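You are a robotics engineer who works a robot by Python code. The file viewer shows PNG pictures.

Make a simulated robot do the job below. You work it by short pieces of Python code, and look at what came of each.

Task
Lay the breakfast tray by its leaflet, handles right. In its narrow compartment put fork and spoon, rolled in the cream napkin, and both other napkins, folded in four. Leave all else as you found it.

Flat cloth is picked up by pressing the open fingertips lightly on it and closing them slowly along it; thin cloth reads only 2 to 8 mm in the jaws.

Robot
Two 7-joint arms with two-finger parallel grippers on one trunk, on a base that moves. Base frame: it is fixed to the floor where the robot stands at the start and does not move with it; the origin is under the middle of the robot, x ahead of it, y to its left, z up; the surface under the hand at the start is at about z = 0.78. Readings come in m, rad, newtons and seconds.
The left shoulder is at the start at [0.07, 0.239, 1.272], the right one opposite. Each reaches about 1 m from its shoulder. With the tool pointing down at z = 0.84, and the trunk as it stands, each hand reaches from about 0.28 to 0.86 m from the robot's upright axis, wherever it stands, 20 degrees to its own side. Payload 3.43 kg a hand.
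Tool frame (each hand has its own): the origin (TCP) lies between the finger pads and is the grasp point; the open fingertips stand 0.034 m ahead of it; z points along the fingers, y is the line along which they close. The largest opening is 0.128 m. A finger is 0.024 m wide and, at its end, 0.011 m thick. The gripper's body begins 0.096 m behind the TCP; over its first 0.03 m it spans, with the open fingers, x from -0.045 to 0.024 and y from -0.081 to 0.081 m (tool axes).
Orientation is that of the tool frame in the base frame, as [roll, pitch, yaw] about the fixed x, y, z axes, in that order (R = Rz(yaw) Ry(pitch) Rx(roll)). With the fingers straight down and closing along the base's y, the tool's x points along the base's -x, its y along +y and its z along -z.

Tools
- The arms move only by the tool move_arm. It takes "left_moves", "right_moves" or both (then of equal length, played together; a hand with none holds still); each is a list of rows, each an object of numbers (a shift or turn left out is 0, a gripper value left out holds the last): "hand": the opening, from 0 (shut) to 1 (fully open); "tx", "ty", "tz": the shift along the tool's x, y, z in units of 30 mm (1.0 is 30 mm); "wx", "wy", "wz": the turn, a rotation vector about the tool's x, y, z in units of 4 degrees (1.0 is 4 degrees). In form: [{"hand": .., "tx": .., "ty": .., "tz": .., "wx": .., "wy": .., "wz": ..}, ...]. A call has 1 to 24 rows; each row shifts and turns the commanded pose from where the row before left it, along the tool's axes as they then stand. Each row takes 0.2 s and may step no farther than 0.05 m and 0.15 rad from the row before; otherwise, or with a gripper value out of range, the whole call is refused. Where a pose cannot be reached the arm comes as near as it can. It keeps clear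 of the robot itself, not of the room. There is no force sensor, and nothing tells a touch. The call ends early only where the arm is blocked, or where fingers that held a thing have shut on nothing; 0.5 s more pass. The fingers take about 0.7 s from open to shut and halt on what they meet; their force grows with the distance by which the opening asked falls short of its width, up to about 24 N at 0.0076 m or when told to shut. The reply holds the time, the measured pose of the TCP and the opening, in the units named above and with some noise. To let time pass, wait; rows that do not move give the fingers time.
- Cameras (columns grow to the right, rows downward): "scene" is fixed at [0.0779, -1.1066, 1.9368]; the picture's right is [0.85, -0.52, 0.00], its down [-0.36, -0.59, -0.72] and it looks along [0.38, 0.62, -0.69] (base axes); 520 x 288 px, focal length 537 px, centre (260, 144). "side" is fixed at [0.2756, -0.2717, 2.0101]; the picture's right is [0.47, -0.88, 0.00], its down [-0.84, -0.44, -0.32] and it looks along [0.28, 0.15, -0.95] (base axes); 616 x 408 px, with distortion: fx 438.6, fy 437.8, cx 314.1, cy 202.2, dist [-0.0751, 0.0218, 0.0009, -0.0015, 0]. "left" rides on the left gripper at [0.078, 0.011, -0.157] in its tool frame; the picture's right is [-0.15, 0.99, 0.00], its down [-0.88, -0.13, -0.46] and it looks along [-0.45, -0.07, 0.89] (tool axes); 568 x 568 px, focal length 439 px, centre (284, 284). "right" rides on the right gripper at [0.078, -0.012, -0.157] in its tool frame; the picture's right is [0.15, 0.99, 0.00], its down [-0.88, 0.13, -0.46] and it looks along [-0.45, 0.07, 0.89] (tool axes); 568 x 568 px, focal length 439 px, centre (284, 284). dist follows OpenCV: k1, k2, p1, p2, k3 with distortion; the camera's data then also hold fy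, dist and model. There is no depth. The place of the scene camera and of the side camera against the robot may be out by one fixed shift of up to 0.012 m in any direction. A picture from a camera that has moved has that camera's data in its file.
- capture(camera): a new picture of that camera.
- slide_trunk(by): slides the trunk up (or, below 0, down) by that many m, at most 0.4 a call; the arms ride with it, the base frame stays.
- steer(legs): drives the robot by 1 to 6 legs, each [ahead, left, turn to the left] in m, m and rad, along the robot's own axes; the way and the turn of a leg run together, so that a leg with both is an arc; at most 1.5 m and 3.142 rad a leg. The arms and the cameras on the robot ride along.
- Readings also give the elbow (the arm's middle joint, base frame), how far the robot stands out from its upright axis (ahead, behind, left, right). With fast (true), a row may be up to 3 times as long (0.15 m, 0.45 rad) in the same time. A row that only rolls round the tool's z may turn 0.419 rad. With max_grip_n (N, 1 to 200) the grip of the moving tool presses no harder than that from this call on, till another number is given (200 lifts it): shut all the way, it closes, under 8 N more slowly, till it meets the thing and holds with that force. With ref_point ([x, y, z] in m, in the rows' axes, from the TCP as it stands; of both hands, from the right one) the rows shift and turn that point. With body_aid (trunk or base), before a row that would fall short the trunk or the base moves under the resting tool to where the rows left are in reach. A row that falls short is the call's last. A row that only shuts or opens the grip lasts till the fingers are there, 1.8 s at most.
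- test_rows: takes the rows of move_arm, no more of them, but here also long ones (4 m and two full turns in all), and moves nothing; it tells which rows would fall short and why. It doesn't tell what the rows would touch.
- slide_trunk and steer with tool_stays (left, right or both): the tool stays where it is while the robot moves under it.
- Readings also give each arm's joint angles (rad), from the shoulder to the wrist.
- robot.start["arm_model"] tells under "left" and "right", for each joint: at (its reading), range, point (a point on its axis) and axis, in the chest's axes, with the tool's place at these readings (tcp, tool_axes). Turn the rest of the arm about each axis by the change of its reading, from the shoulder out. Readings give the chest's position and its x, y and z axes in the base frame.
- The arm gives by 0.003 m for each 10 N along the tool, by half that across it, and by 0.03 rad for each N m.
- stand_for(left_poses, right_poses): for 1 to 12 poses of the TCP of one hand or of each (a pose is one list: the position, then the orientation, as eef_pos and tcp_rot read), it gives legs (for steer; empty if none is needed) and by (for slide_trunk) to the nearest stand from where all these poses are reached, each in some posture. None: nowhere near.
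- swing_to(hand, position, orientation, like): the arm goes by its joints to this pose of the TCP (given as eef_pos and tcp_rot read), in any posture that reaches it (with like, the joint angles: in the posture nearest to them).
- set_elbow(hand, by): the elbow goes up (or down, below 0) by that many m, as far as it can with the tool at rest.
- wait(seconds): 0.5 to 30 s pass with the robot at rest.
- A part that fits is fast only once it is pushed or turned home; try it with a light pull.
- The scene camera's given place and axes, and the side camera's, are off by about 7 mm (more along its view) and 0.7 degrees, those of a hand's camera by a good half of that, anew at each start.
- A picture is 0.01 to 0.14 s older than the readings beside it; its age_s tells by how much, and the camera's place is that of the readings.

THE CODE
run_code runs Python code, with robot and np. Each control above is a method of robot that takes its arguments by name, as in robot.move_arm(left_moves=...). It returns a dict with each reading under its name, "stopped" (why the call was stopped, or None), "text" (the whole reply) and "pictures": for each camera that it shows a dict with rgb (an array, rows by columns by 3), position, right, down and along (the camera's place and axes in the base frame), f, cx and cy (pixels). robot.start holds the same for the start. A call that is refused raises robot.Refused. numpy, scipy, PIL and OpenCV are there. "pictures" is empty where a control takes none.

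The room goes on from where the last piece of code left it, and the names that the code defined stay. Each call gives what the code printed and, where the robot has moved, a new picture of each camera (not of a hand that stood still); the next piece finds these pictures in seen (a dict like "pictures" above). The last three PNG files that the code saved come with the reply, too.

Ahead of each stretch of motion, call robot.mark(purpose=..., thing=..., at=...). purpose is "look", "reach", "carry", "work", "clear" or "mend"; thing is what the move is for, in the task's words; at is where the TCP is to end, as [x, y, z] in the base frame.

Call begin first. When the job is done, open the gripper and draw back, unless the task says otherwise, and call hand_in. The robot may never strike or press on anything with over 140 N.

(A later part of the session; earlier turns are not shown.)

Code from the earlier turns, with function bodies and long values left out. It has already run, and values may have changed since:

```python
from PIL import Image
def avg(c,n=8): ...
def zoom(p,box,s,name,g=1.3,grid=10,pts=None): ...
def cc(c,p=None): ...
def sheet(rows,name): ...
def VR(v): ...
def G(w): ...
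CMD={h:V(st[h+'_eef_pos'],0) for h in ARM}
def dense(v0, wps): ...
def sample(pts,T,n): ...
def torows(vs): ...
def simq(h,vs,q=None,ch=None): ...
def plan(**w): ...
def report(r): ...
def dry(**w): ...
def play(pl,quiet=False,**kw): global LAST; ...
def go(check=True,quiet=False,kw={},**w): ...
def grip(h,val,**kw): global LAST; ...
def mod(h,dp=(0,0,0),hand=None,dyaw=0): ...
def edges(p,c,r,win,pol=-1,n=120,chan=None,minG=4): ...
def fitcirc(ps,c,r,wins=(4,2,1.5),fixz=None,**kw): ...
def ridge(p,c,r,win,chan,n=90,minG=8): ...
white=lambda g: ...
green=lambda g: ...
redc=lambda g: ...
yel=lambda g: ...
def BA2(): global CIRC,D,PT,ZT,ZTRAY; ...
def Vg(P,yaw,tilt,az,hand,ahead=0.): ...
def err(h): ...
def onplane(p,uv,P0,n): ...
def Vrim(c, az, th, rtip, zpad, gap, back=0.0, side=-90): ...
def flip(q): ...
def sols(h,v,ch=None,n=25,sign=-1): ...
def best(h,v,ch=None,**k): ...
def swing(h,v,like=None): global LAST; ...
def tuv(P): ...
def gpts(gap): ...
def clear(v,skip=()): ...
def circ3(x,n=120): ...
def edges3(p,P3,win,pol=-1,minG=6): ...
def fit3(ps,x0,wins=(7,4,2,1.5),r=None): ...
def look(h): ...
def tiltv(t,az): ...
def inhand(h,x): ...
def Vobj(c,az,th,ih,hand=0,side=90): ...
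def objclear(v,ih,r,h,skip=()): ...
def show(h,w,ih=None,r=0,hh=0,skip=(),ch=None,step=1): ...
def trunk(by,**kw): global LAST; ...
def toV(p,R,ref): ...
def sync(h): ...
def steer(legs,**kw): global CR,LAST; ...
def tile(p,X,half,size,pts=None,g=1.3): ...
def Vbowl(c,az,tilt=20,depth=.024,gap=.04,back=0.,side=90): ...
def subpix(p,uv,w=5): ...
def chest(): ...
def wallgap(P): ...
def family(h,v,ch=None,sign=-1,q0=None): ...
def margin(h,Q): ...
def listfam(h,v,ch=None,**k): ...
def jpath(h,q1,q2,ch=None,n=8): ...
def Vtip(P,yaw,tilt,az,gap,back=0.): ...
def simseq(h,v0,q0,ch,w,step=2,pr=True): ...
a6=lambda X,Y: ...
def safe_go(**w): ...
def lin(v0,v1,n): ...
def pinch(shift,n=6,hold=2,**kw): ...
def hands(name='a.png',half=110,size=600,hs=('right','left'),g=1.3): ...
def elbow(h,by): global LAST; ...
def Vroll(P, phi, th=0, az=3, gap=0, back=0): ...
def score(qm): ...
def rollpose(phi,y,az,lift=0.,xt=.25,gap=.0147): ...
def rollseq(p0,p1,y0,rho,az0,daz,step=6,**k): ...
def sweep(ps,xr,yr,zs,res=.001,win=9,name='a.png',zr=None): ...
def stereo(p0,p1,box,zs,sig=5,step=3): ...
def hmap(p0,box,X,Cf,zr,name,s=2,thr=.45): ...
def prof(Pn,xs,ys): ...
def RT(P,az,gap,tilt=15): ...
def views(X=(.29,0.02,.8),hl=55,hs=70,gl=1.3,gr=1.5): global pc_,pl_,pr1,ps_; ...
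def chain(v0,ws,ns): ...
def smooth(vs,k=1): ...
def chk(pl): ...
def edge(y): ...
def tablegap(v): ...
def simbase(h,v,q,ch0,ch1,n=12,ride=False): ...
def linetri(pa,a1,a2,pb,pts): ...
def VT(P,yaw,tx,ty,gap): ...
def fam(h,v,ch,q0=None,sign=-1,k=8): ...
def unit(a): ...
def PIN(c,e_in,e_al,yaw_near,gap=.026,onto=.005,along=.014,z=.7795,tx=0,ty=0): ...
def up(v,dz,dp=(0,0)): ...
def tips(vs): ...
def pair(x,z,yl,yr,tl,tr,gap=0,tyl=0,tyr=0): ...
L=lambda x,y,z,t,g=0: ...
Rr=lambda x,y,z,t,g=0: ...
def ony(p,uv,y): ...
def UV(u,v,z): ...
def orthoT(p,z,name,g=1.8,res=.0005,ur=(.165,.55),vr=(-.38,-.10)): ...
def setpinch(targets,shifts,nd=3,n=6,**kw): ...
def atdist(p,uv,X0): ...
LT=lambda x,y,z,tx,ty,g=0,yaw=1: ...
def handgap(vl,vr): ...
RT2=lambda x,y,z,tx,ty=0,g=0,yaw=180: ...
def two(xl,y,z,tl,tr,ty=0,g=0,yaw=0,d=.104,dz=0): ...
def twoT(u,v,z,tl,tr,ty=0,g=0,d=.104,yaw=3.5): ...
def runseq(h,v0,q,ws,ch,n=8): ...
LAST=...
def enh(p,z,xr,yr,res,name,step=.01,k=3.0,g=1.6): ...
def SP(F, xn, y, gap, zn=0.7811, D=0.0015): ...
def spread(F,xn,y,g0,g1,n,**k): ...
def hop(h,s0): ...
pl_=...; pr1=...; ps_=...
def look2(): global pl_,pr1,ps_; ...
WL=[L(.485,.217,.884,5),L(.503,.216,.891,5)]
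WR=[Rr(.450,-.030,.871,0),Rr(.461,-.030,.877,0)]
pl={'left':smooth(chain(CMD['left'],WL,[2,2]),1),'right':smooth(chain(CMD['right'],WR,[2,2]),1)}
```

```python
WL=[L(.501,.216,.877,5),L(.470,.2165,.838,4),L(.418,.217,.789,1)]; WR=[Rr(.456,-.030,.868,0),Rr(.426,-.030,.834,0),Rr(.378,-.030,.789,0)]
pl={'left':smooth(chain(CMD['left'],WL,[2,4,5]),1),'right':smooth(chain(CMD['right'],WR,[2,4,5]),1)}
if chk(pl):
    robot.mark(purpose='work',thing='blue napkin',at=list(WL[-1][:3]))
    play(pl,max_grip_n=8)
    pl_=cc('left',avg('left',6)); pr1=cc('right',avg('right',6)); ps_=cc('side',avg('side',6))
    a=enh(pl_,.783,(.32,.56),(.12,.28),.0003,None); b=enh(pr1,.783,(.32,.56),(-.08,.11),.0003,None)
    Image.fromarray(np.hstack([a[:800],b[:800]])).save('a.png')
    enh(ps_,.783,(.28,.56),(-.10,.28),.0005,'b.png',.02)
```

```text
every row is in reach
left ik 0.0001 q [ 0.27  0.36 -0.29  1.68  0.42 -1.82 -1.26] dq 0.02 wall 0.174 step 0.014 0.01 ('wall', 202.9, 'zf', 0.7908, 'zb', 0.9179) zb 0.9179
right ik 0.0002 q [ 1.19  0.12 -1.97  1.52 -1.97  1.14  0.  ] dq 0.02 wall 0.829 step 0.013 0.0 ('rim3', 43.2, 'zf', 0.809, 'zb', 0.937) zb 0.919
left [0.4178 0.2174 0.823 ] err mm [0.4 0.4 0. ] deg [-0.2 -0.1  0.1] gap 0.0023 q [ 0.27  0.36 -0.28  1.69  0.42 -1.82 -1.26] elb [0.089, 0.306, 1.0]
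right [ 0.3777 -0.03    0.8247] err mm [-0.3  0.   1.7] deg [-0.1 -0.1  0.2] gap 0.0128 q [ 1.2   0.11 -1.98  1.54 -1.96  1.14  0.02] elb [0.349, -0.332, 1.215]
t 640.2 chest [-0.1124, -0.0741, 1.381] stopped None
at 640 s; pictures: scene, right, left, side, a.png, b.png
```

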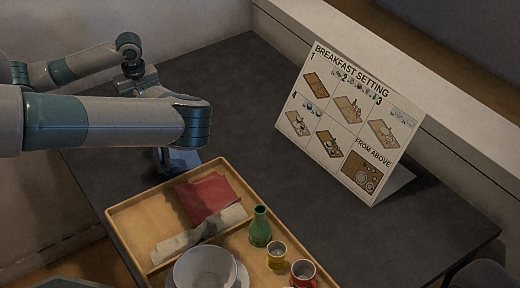

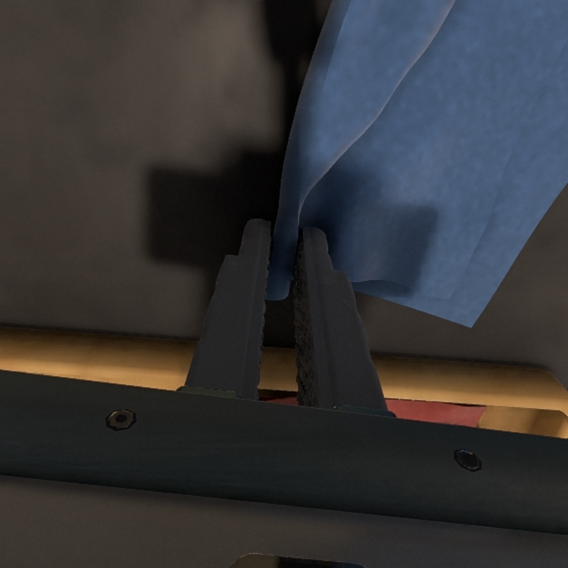

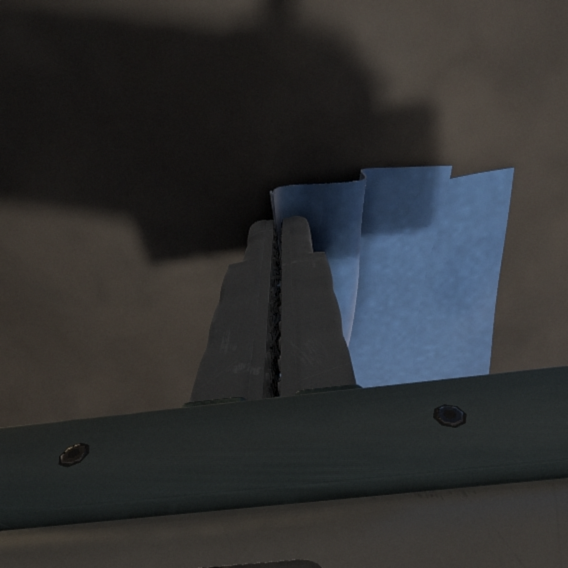

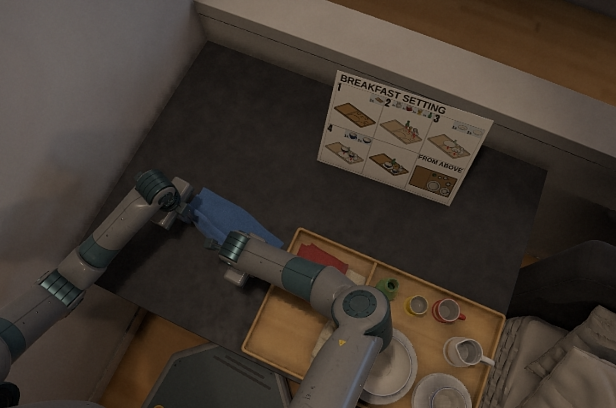

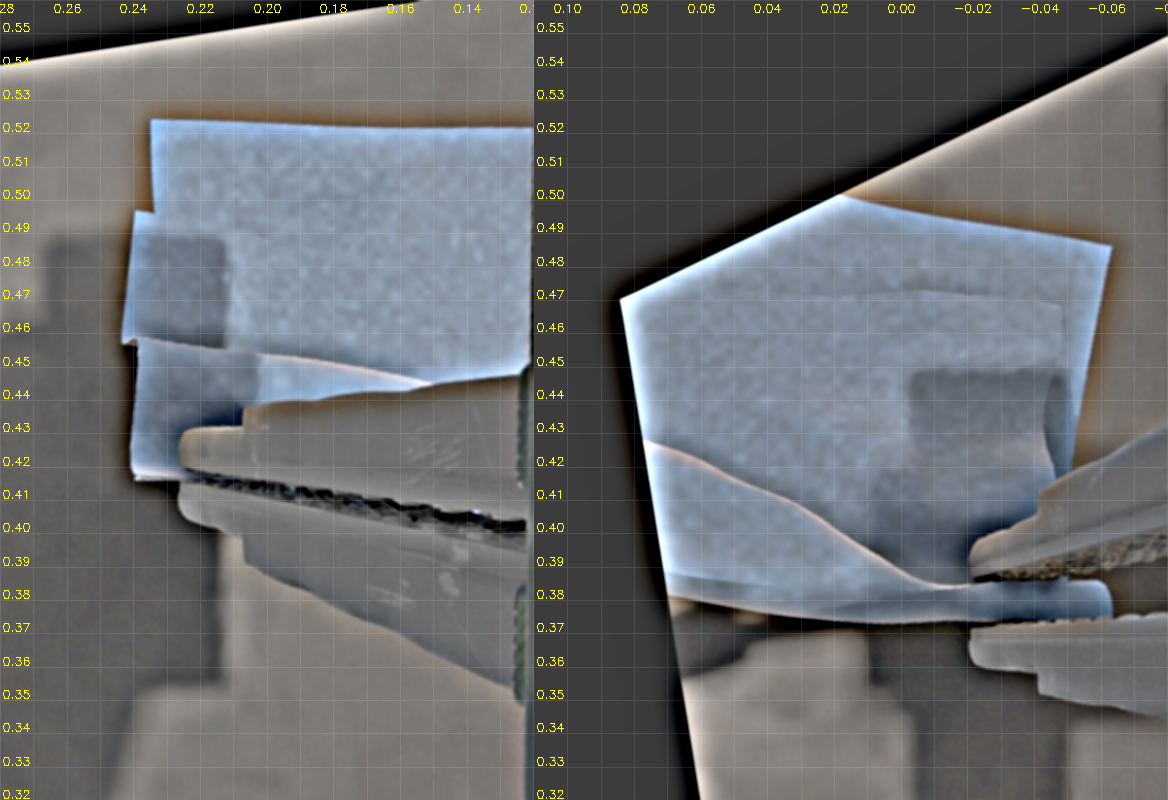

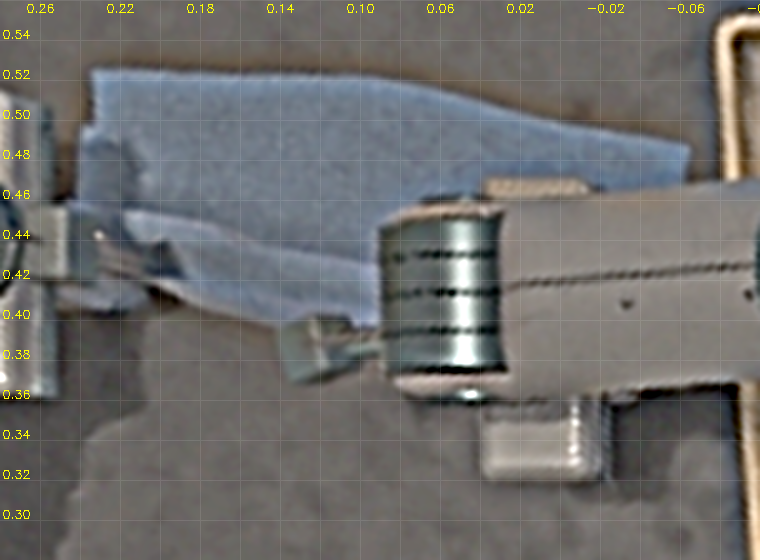

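```python
WL=[L(.340,.220,.788,3),L(.336,.220,.7865,3,.012),L(.322,.220,.7865,3,.036),L(.308,.220,.7875,4,.036),L(.312,.220,.815,8,.038)]
WR=[Rr(.372,-.030,.7855,0),Rr(.369,-.030,.7825,0,.02),Rr(.352,-.030,.7825,0,.054),Rr(.352,-.030,.790,0,.054),Rr(.354,-.030,.818,0,.05)]
ns=[6,2,3,1,2]
pl={'left':chain(CMD['left'],WL,ns),'right':chain(CMD['right'],WR,ns)}
if chk(pl):
    robot.mark(purpose='mend',thing='blue napkin',at=list(WL[-1][:3]))
    play(pl,max_grip_n=8)
    pl_=cc('left',avg('left',6)); pr1=cc('right',avg('right',6)); ps_=cc('side',avg('side',6))
    a=enh(pl_,.783,(.28,.52),(.12,.28),.0003,None); b=enh(pr1,.783,(.28,.52),(-.08,.11),.0003,None)
    Image.fromarray(np.hstack([a[:800],b[:800]])).save('a.png')
    enh(ps_,.783,(.28,.56),(-.10,.28),.0005,'b.png',.02)
```

```text
every row is in reach
left ik 0.0 q [-0.03  0.43 -0.22  2.11  0.39 -1.81 -1.17] dq 0.05 wall 0.134 step 0.015 0.035 ('wall', 191.9, 'zf', 0.8129, 'zb', 0.9348) zb 0.9127
right ik 0.0001 q [ 1.23  0.13 -1.97  1.65 -1.97  1.18  0.1 ] dq 0.03 wall 0.827 step 0.014 0.0 ('rim3', 44.3, 'zf', 0.791, 'zb', 0.919) zb 0.9125
left [0.3076 0.2198 0.8478] err mm [ 0.3 -0.2 -0.9] deg [-0.2  0.1  0.1] gap 0.0386 q [-0.04  0.43 -0.21  2.11  0.39 -1.81 -1.17] elb [-0.031, 0.337, 0.989]
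right [ 0.3542 -0.0297  0.8534] err mm [0.2 0.3 1.4] deg [ 0.2 -0.2  0.2] gap 0.0498 q [ 1.23  0.13 -1.96  1.66 -1.98  1.19  0.11] elb [0.354, -0.341, 1.228]
t 643.8 chest [-0.1129, -0.0739, 1.3817] stopped None
at 644 s; pictures: scene, right, left, side, a.png, b.png
```

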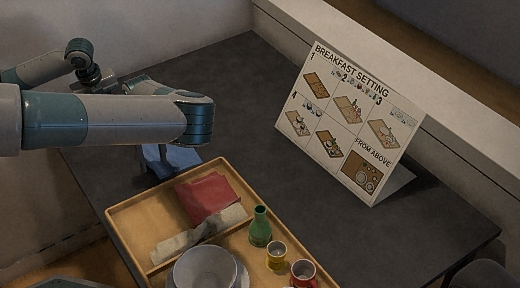

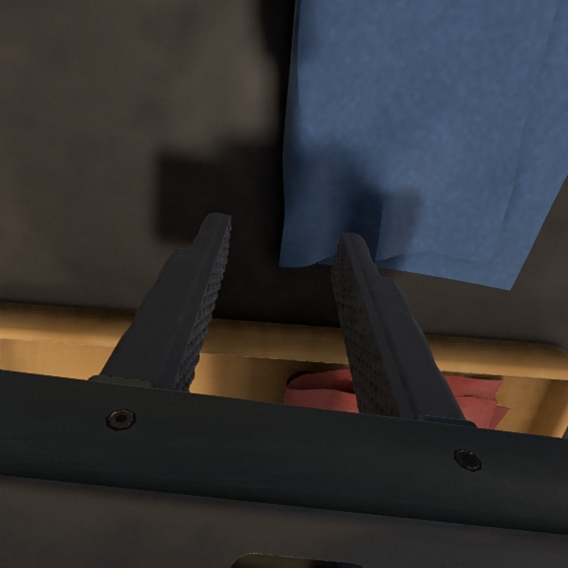

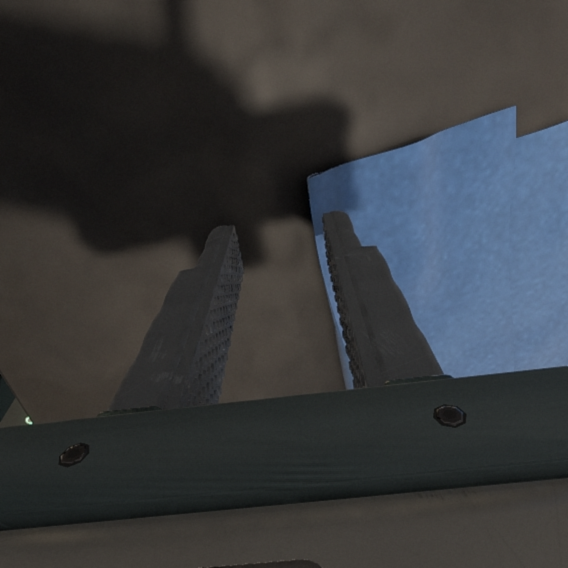

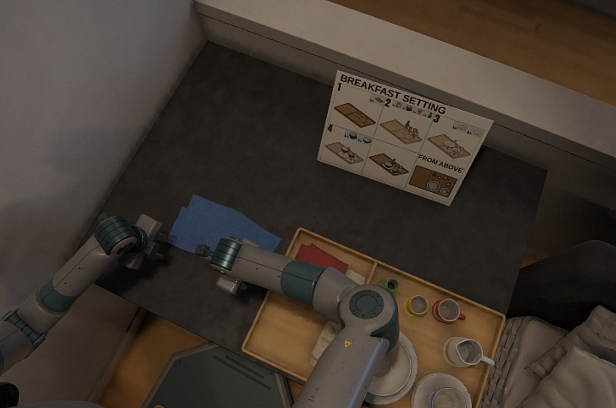

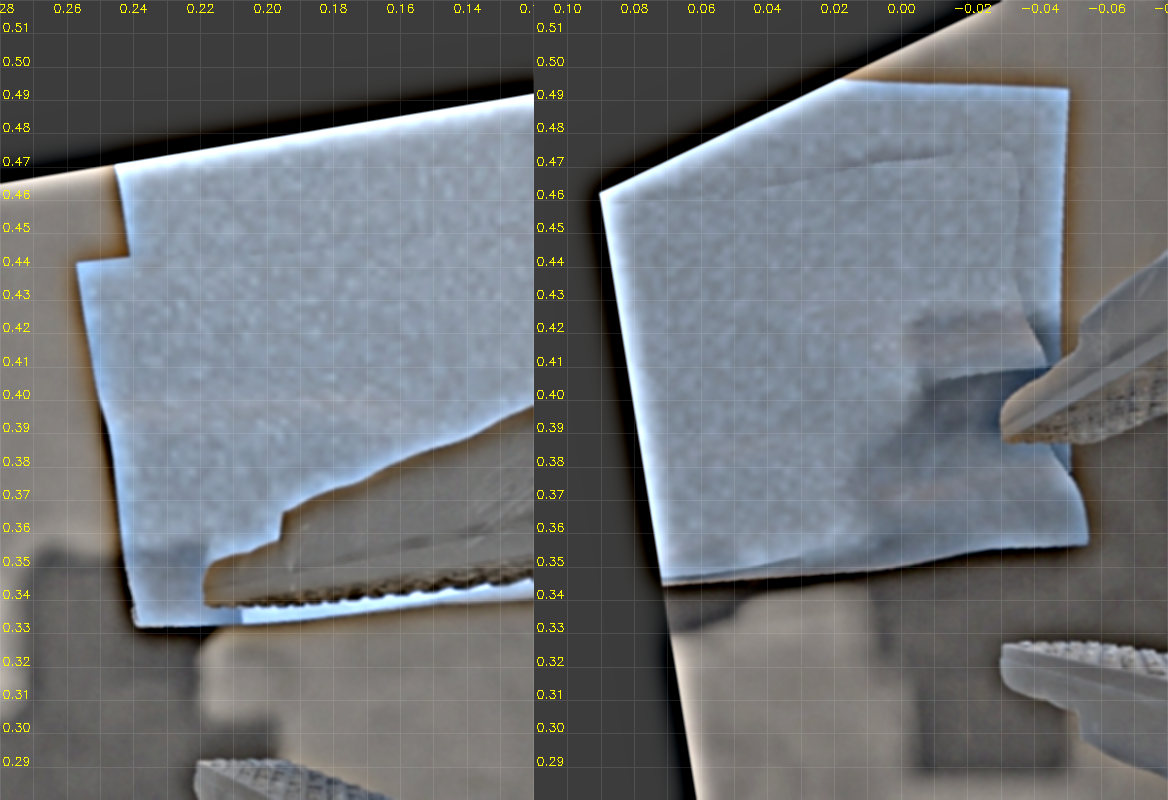

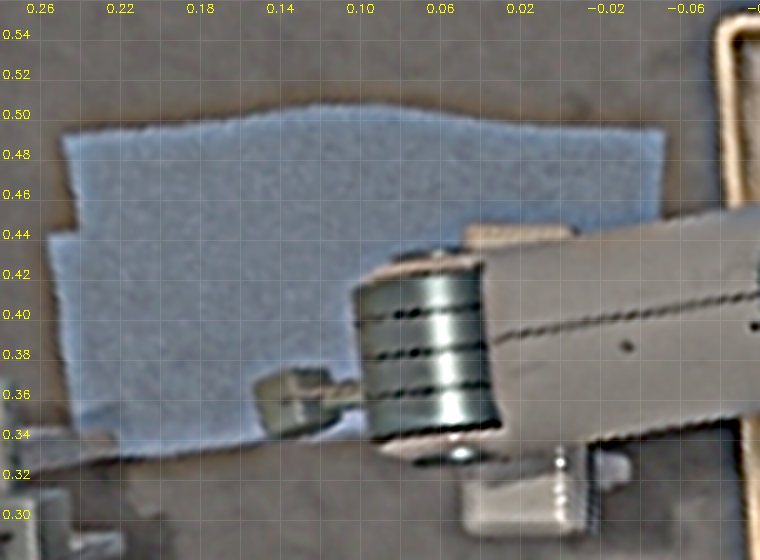

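```python
pc_=cc('scene',avg('scene',10))
zoom(pc_,(135,135,215,190),12,'a.png',2.2,grid=10)
zoom(pl_,(280,90,540,250),4,'b.png',2.0,grid=20)
zoom(pr1,(250,120,540,310),4,'c.png',2.3,grid=20)
```

```text
at 644 s; pictures: a.png, b.png, c.png
```

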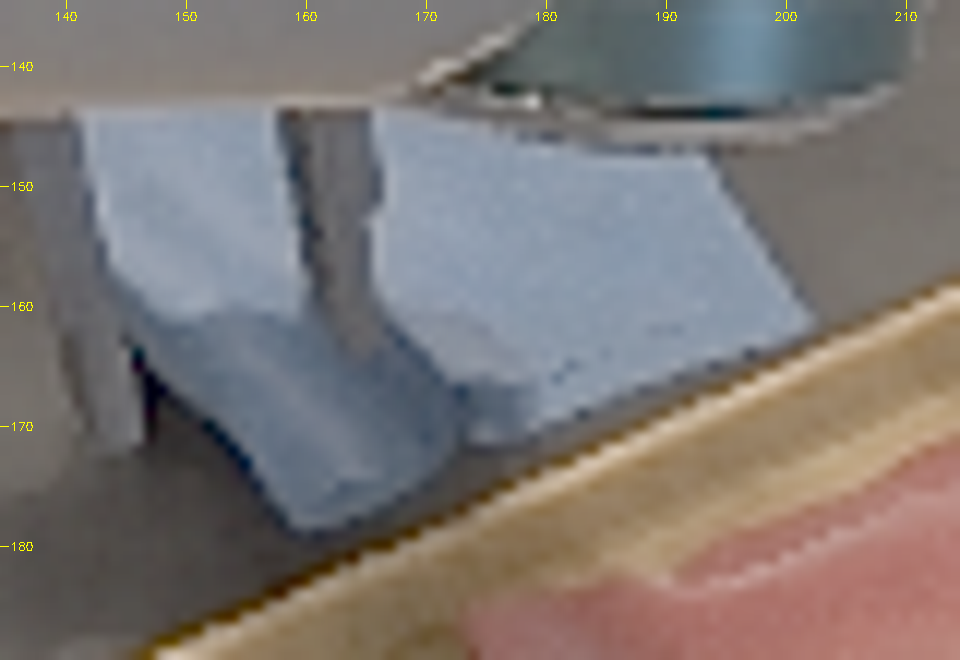

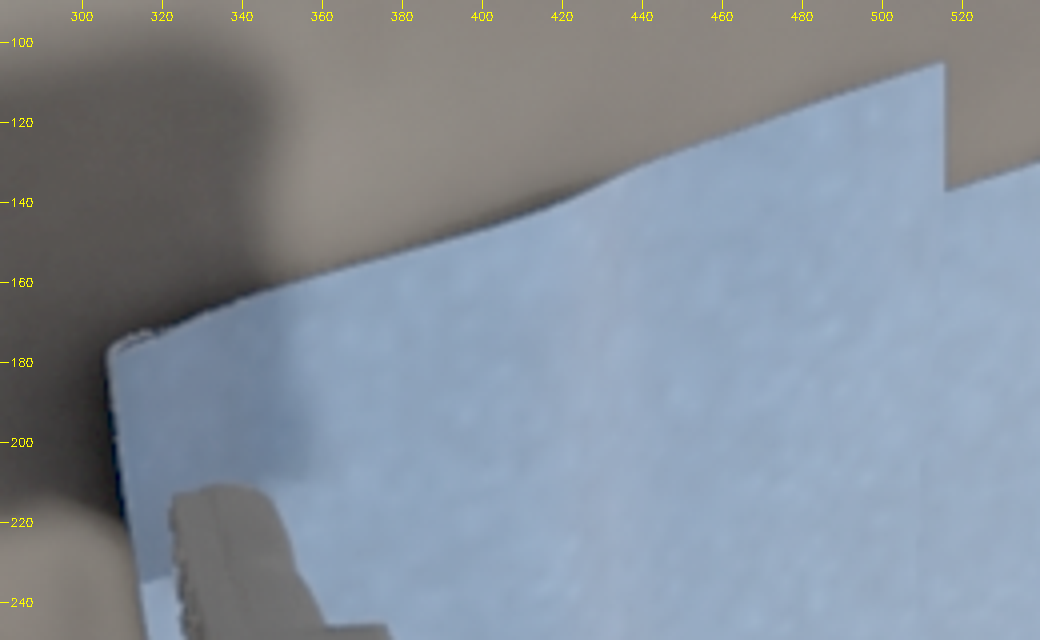

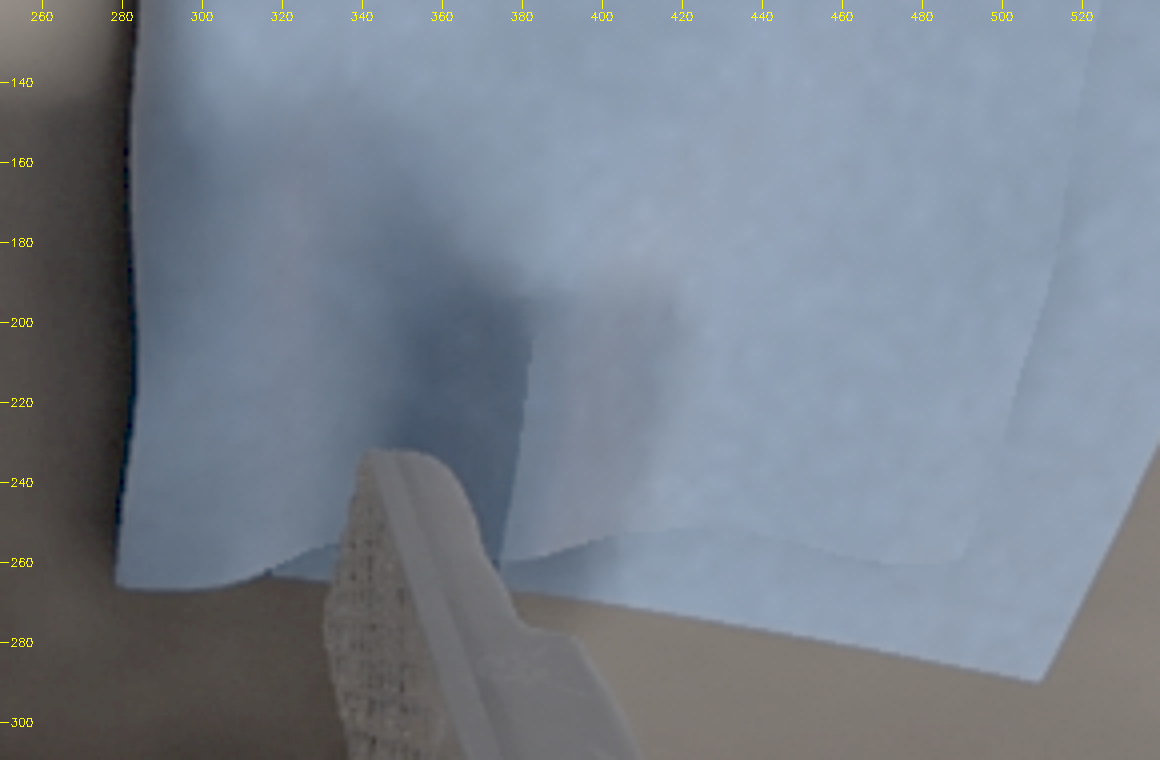

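```python
ch=np.array(LAST['chest position'])
hl=LT(.429,.224,.806,2,-1,.044,0); hr=RT2(.461,-.003,.806,0,0,.044,180)
sL=[('hov',hl),('pin',LT(.429,.205,.7795,0,0,0,0)),('top',LT(.385,.205,.943,17,0,0,0)),('back',LT(.335,.205,.908,17,0,0,0)),('end',LT(.483,.2,.785,0,0,0,0)),('mid',LT(.375,.10,.82,8,0,.04,0)),('pin2',LT(.375,.10,.779,5,0,0,0))]
sR=[('hov',hr),('pin',RT2(.461,.016,.7795,0)),('top',RT2(.39,.016,.943,5)),('back',RT2(.34,.016,.908,5)),('end',RT2(.485,.01,.785,0)),('mid',RT2(.495,.10,.82,-3,0,.04)),('pin2',RT2(.495,.10,.78,-3))]
runseq('left',CMD['left'],np.array(LAST['left_joint angles']),sL,ch); print(); runseq('right',CMD['right'],np.array(LAST['right_joint angles']),sR,ch)
print([round(handgap(a[1],b[1]),3) for a,b in zip(sL,sR)])
```

```text
hov      [ 0.28 -0.    0.17  1.69 -0.03 -1.93 -0.17] err 0.0 elb [0.1  0.17 0.98] wall 0.135
pin      [ 0.28 -0.03  0.13  1.61 -0.07 -1.88 -0.14] err 0.0 elb [0.1  0.16 0.98] wall 0.31
top      [ 0.27 -0.38  0.43  2.24 -0.37 -1.99 -0.64] err 0.013 elb [0.09 0.02 1.  ] wall 0.322
back     [ 0.14 -0.38  0.44  2.32 -0.29 -1.99 -0.64] err 0.013 elb [0.04 0.02 0.99] wall 0.457
end      [ 0.48 -0.25  0.46  1.43 -0.42 -1.76 -0.42] err 0.0001 elb [0.17 0.08 1.02] wall 0.41
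mid      [ 0.11 -0.38  0.17  1.95 -0.38 -1.83 -0.3 ] err 0.0 elb [0.03 0.01 0.99] wall 0.41
pin2     [ 0.11 -0.37  0.19  1.83 -0.37 -1.76 -0.28] err 0.0 elb [0.03 0.02 0.99] wall 0.457

hov      [ 1.1   0.04 -1.7   1.21 -1.97  1.28  1.26] err 0.0 elb [ 0.34 -0.3   1.18] wall 0.794
pin      [ 1.07 -0.02 -1.71  1.09 -1.98  1.24  1.22] err 0.0 elb [ 0.33 -0.27  1.17] wall 0.765
top      [ 1.25  0.1  -1.66  1.72 -1.99  1.51  1.65] err 0.0 elb [ 0.36 -0.32  1.25] wall 0.765
back     [ 1.19  0.09 -1.72  1.81 -2.07  1.51  1.77] err 0.0001 elb [ 0.35 -0.32  1.22] wall 0.816
end      [ 1.08 -0.04 -1.7   1.01 -1.94  1.23  1.15] err 0.0001 elb [ 0.33 -0.26  1.18] wall 0.76
mid      [ 1.11 -0.32 -1.64  0.6  -1.85  1.29  0.97] err 0.0 elb [ 0.31 -0.15  1.2 ] wall 0.642
pin2     [ 1.03 -0.38 -1.57  0.41 -1.93  1.23  0.86] err 0.004 elb [ 0.28 -0.12  1.18] wall 0.615
[np.float64(0.101), np.float64(0.061), np.float64(0.061), np.float64(0.061), np.float64(0.062), np.float64(0.055), np.float64(0.042)]
at 644 s; pictures: none, as the robot has not moved
```

```python
pl=plan(left=[(VT((.37,.222,.822),-45,7,0,.042),.15,.03),(hl,.15)],right=[(VT((.41,-.02,.825),225,0,0,.046),.15,.03),(hr,.15)])
print(min(handgap(a,b) for a,b in zip(pl['left'],pl['right'])))
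if chk(pl):
    robot.mark(purpose='mend',thing='blue napkin',at=list(hl[:3]))
    play(pl,max_grip_n=8)
    pl_=cc('left',avg('left',6)); pr1=cc('right',avg('right',6))
    a=enh(pl_,.783,(.32,.52),(.12,.30),.00025,None); b=enh(pr1,.783,(.32,.52),(-.08,.10),.00025,None)
    Image.fromarray(np.hstack([a[:800],b[:800]])).save('a.png')
```

```text
0.09461422119340682
every row is in reach
left ik 0.0 q [ 0.28 -0.    0.17  1.69 -0.03 -1.93 -0.18] dq 0.1 wall 0.135 step 0.012 0.143 ('wall', 189.7, 'zf', 0.8153, 'zb', 0.9373) zb 0.9339
right ik 0.0 q [ 1.11  0.04 -1.7   1.21 -1.97  1.28  1.26] dq 0.11 wall 0.794 step 0.01 0.143 ('rim3', 36.0, 'zf', 0.8231, 'zb', 0.9511) zb 0.936
left [0.4283 0.2247 0.8392] err mm [ 0.5  0.1 -0.8] deg [0.1 0.2 0.1] gap 0.0445 q [ 0.27  0.01  0.16  1.7  -0.02 -1.94 -0.16] elb [0.098, 0.173, 0.978]
right [ 0.461  -0.0033  0.8416] err mm [ 0.  -0.3  1.6] deg [ 0.2  0.2 -0. ] gap 0.0437 q [ 1.11  0.05 -1.71  1.23 -1.96  1.28  1.28] elb [0.336, -0.302, 1.187]
t 646.8 chest [-0.1121, -0.0743, 1.3812] stopped None
at 647 s; pictures: scene, right, left, side, a.png
```

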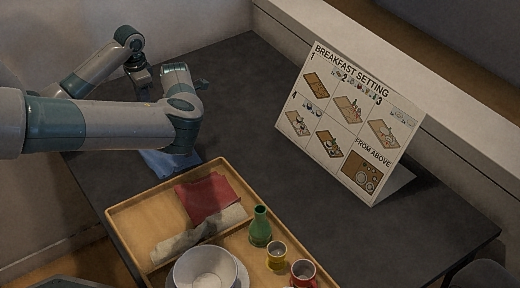

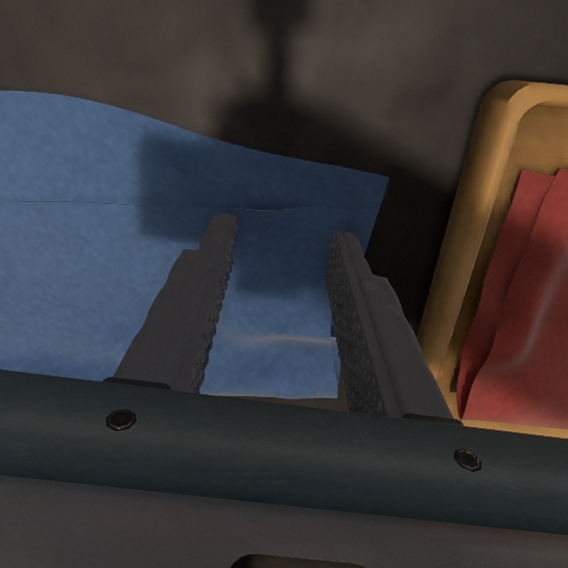

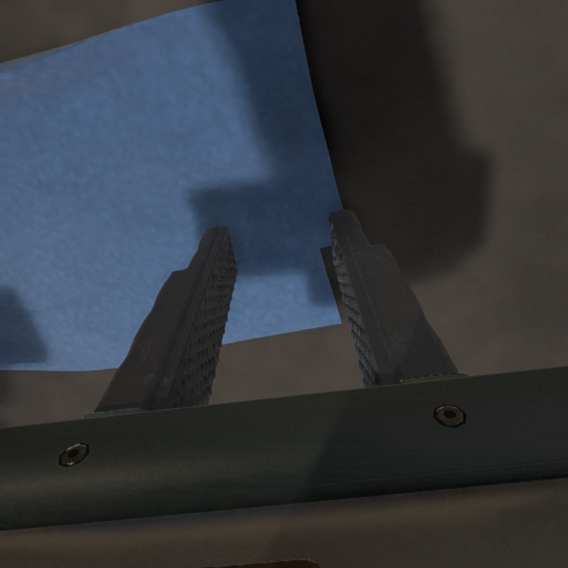

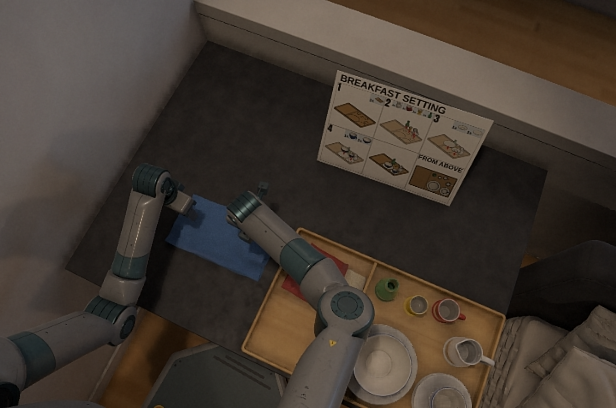

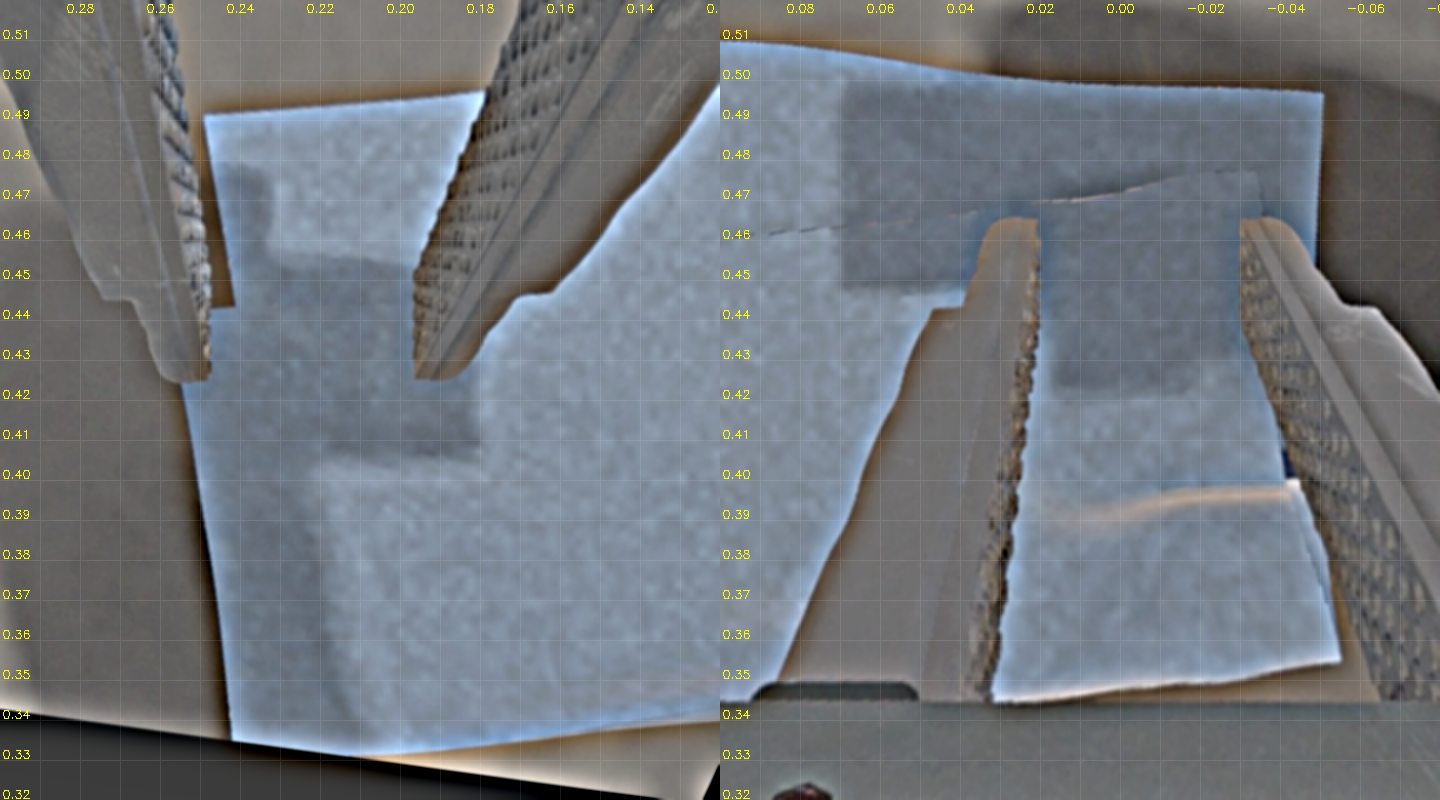

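```python
vL=LT(.429,.2235,.7797,0,-1,.044,0); vR=RT2(.459,-.002,.7792,0,0,.044,180)
robot.mark(purpose='mend',thing='blue napkin',at=list(vL[:3]))
setpinch({'left':vL,'right':vR},{'left':np.array([0,-.019,0]),'right':np.array([0,.019,0])},2,8,max_grip_n=8)
pl_=cc('left',avg('left',6)); pr1=cc('right',avg('right',6))
a=enh(pl_,.783,(.32,.52),(.12,.30),.00025,None); b=enh(pr1,.783,(.32,.52),(-.08,.10),.00025,None)
Image.fromarray(np.hstack([a[:800],b[:800]])).save('a.png')
```

```text
left [0.4299 0.2049 0.8157] err mm [ 0.9 -0.2  2. ] deg [0.2 0.1 0.2] gap 0.0105 q [ 0.28 -0.03  0.15  1.62 -0.05 -1.89 -0.15] elb [0.101, 0.158, 0.979]
right [0.4591 0.017  0.8158] err mm [0.1 0.  2.6] deg [-0.2 -0.1  0.2] gap 0.0027 q [ 1.07 -0.02 -1.72  1.12 -1.98  1.25  1.24] elb [0.326, -0.272, 1.174]
t 650.0 chest [-0.1129, -0.0748, 1.3819] stopped None
at 651 s; pictures: scene, right, left, side, a.png
```

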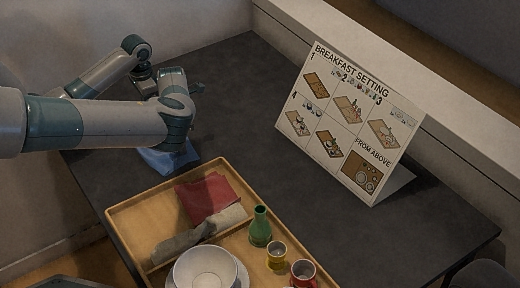

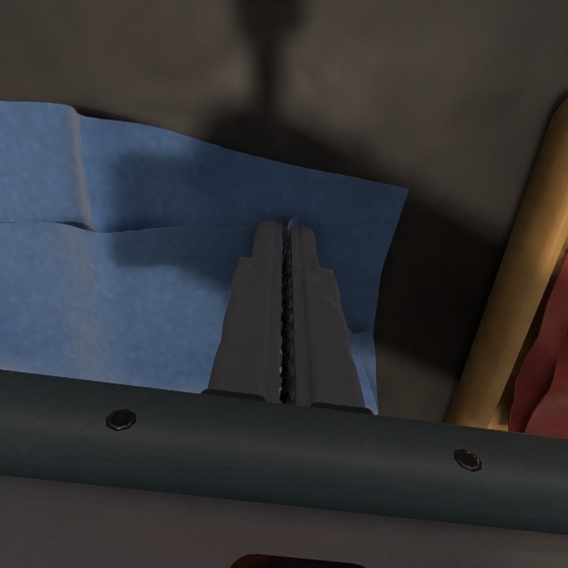

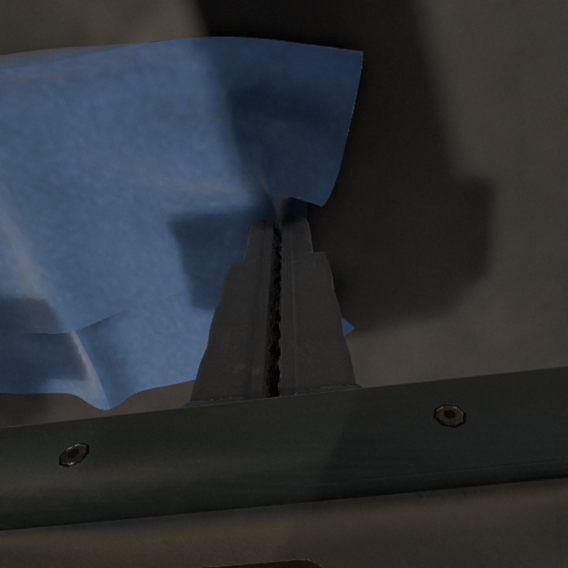

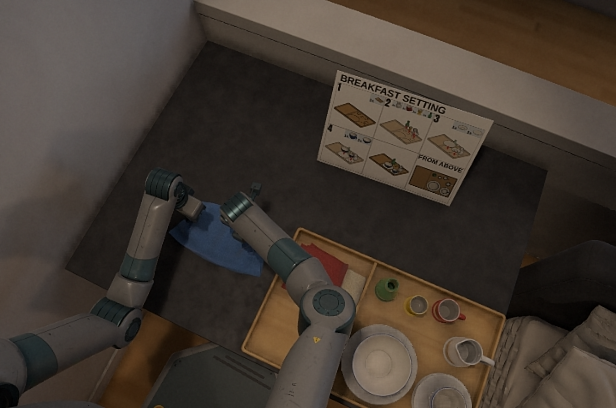

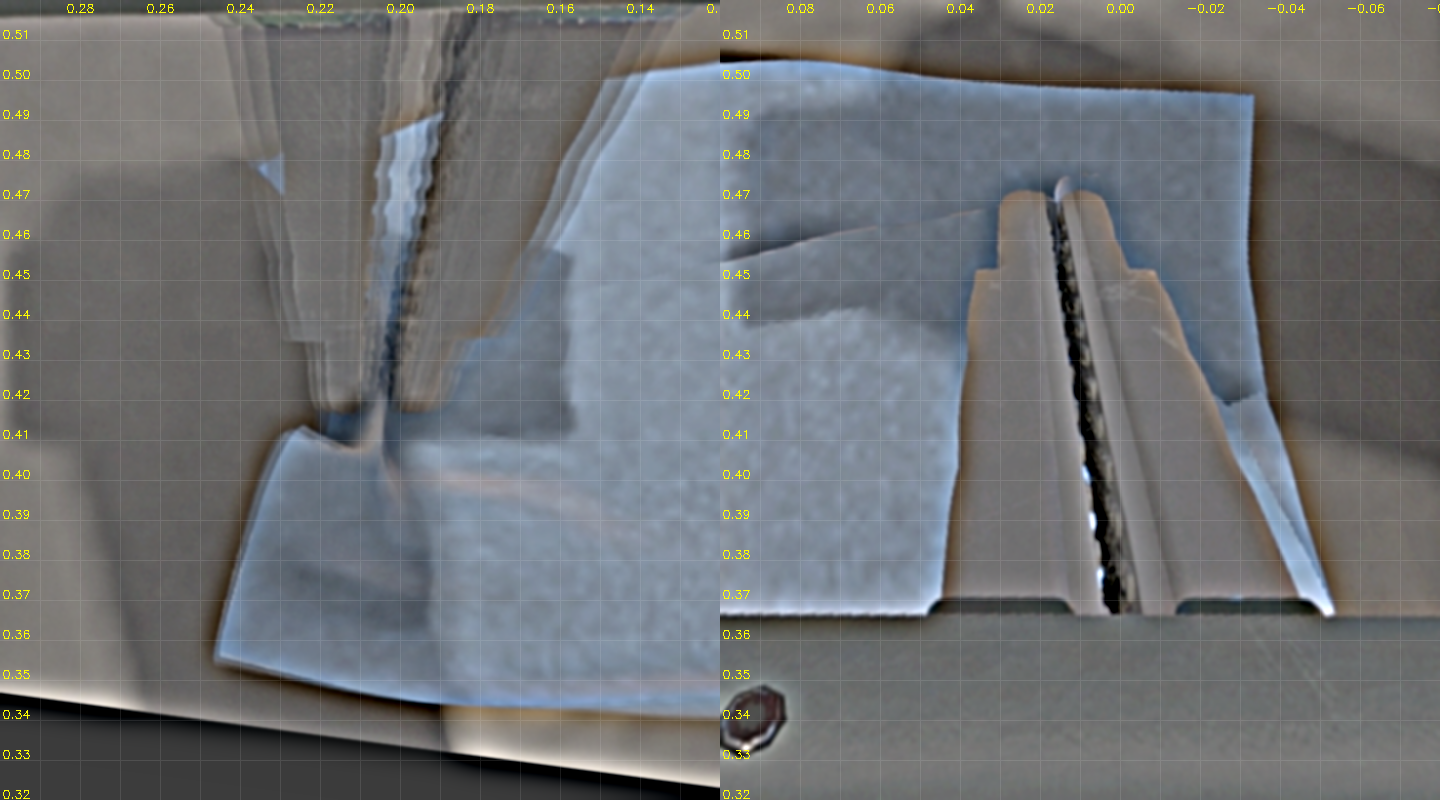

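```python
WL=[LT(.426,.206,.797,3,0,0,0),LT(.395,.210,.875,20,0,0,0)]; WR=[RT2(.454,.016,.797,3),RT2(.41,.012,.875,20)]
pl={'left':smooth(chain(CMD['left'],WL,[2,5]),1),'right':smooth(chain(CMD['right'],WR,[2,5]),1)}
print(min(handgap(a,b) for a,b in zip(pl['left'],pl['right'])))
if chk(pl):
    robot.mark(purpose='mend',thing='blue napkin',at=list(WL[-1][:3]))
    play(pl,max_grip_n=8); views((.41,.1,.81),60,70,1.6,1.7)
```

```text
0.061805146343378144
every row is in reach
left ik 0.0 q [ 0.08 -0.05  0.17  2.13 -0.   -1.86 -0.18] dq 0.09 wall 0.322 step 0.017 0.059 ('wall', 241.9, 'zf', 0.8728, 'zb', 0.989) zb 0.9086
right ik 0.0001 q [ 1.17  0.08 -1.82  1.73 -2.36  1.45  1.8 ] dq 0.11 wall 0.765 step 0.019 0.059 ('rim3', 82.6, 'zf', 0.7812, 'zb', 0.9092) zb 0.9092
left [0.3839 0.2096 0.9069] err mm [ 0.5 -0.4 -0. ] deg [-0.1  0.  -0.1] gap 0.0021 q [ 0.07 -0.05  0.17  2.14  0.   -1.86 -0.18] elb [0.015, 0.15, 0.958]
right [0.3983 0.0115 0.9082] err mm [-0.1 -0.5  1.3] deg [-0.1 -0.1 -0. ] gap 0.0023 q [ 1.18  0.08 -1.82  1.74 -2.37  1.46  1.81] elb [0.347, -0.317, 1.209]
t 653.0 chest [-0.1128, -0.0745, 1.3823] stopped None
at 653 s; pictures: scene, right, left, side, a.png
```

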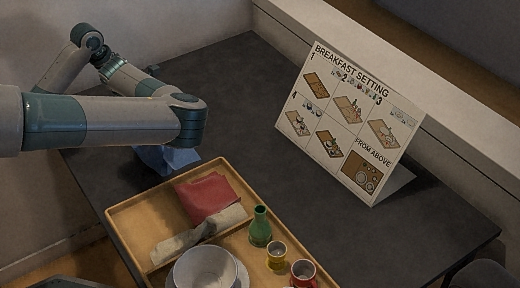

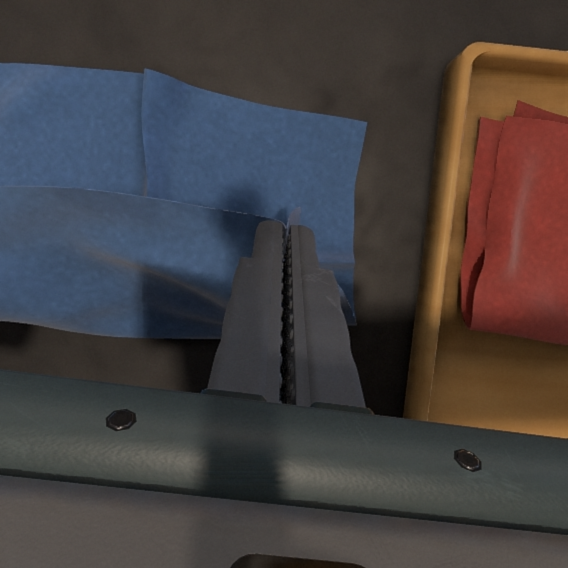

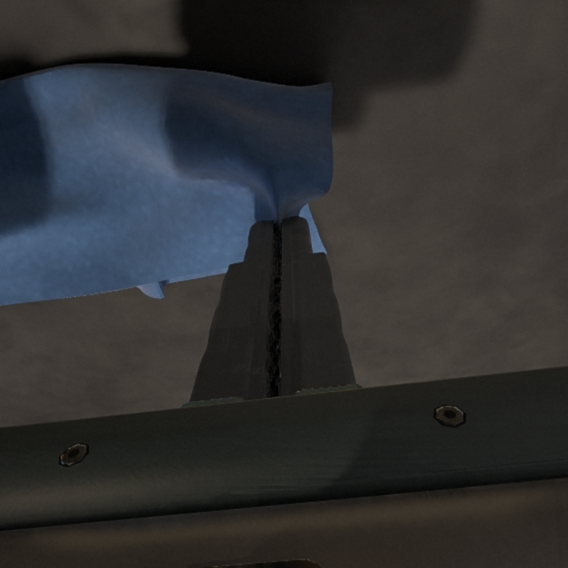

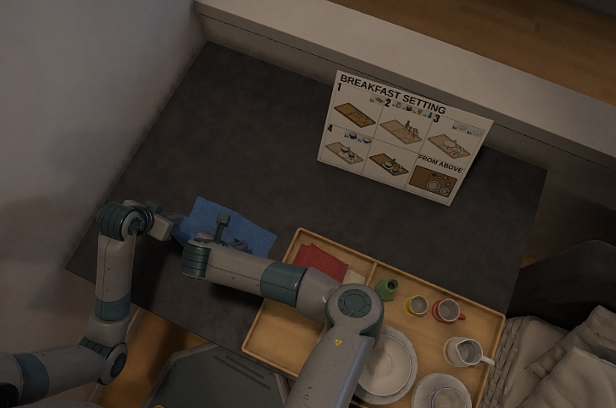

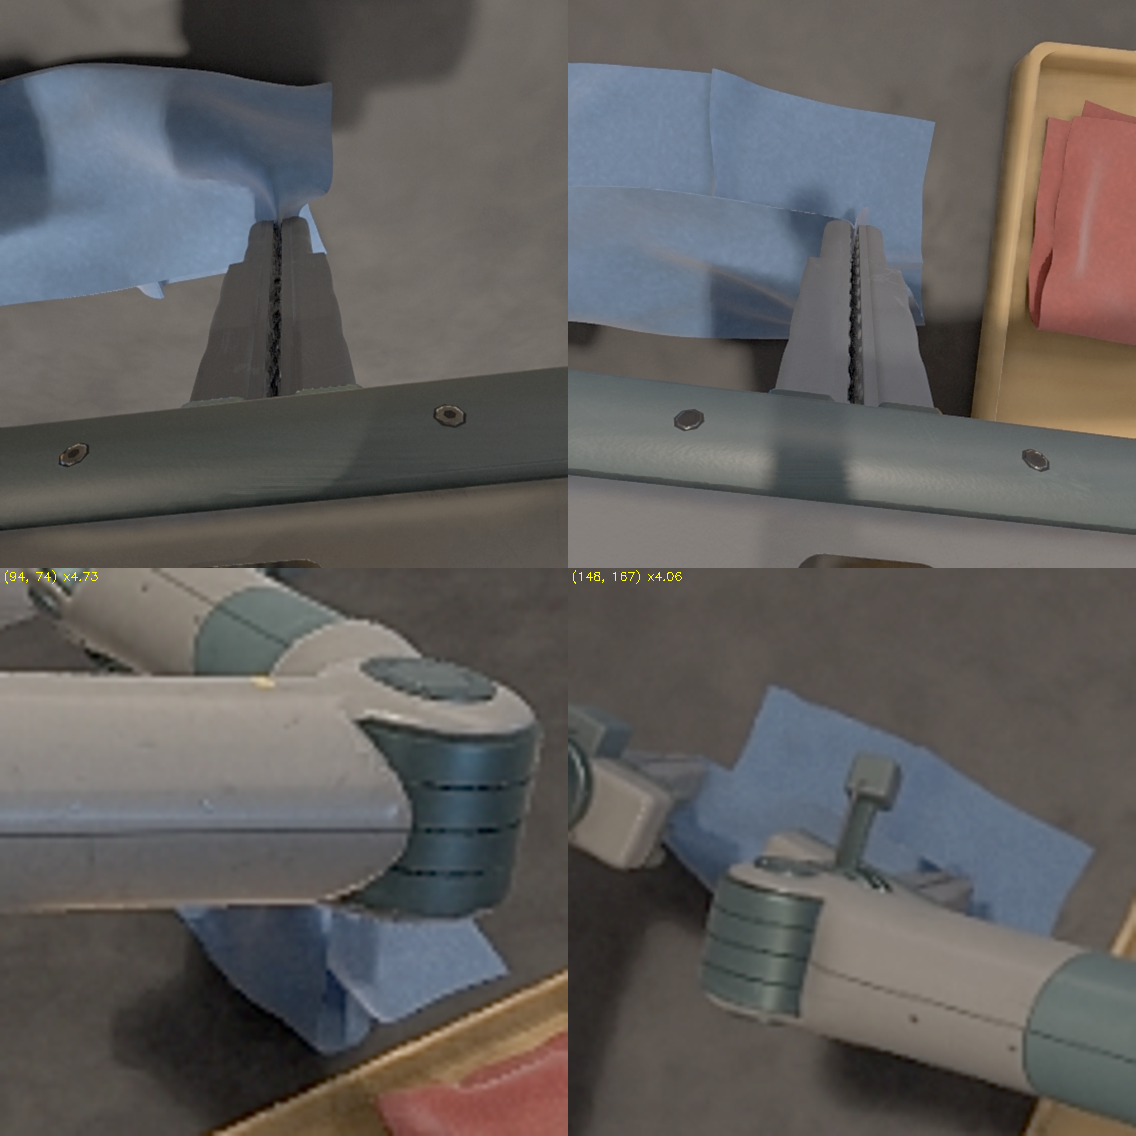

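```python
zoom(pl_,(0,200,330,340),4,'a.png',1.8,grid=20); zoom(pr1,(0,150,330,290),4,'b.png',2.2,grid=20)
sL=[('a',LT(.41,.212,.96,30,0,0,0)),('top',LT(.47,.212,1.05,35,0,0,0)),('back',LT(.335,.212,.908,24,0,0,0)),('end',LT(.47,.21,.79,3,0,0,0))]
sR=[('a',RT2(.41,.01,.96,26)),('top',RT2(.47,.01,1.05,28)),('back',RT2(.34,.01,.908,22)),('end',RT2(.47,.01,.79,3))]
runseq('left',CMD['left'],np.array(LAST['left_joint angles']),sL,ch); print(); runseq('right',CMD['right'],np.array(LAST['right_joint angles']),sR,ch);
```

```text
a        [ 0.12 -0.05  0.18  2.32  0.03 -1.92 -0.18] err 0.0001 elb [0.04 0.15 0.96] wall 0.324
top      [ 0.34  0.28 -0.07  2.3   0.28 -1.99  0.25] err 0.0002 elb [0.12 0.28 1.  ] wall 0.199
back     [-0.08  0.29 -0.06  2.37  0.24 -1.84  0.25] err 0.0 elb [-0.05  0.29  0.97] wall 0.184
end      [ 0.35  0.22 -0.17  1.54  0.26 -1.79  0.16] err 0.0 elb [0.13 0.26 1.  ] wall 0.184

a        [ 1.28  0.09 -1.78  1.91 -2.36  1.6   1.9 ] err 0.0001 elb [ 0.36 -0.32  1.25] wall 0.813
top      [ 1.42  0.11 -1.66  1.86 -2.23  1.61  1.78] err 0.0002 elb [ 0.38 -0.33  1.31] wall 0.816
back     [ 1.17  0.06 -1.84  1.97 -2.4   1.63  1.99] err 0.0002 elb [ 0.35 -0.31  1.21] wall 0.804
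end      [ 1.1   0.   -1.75  1.16 -2.    1.22  1.29] err 0.0 elb [ 0.33 -0.28  1.18] wall 0.777
at 653 s; pictures: a.png, b.png
```

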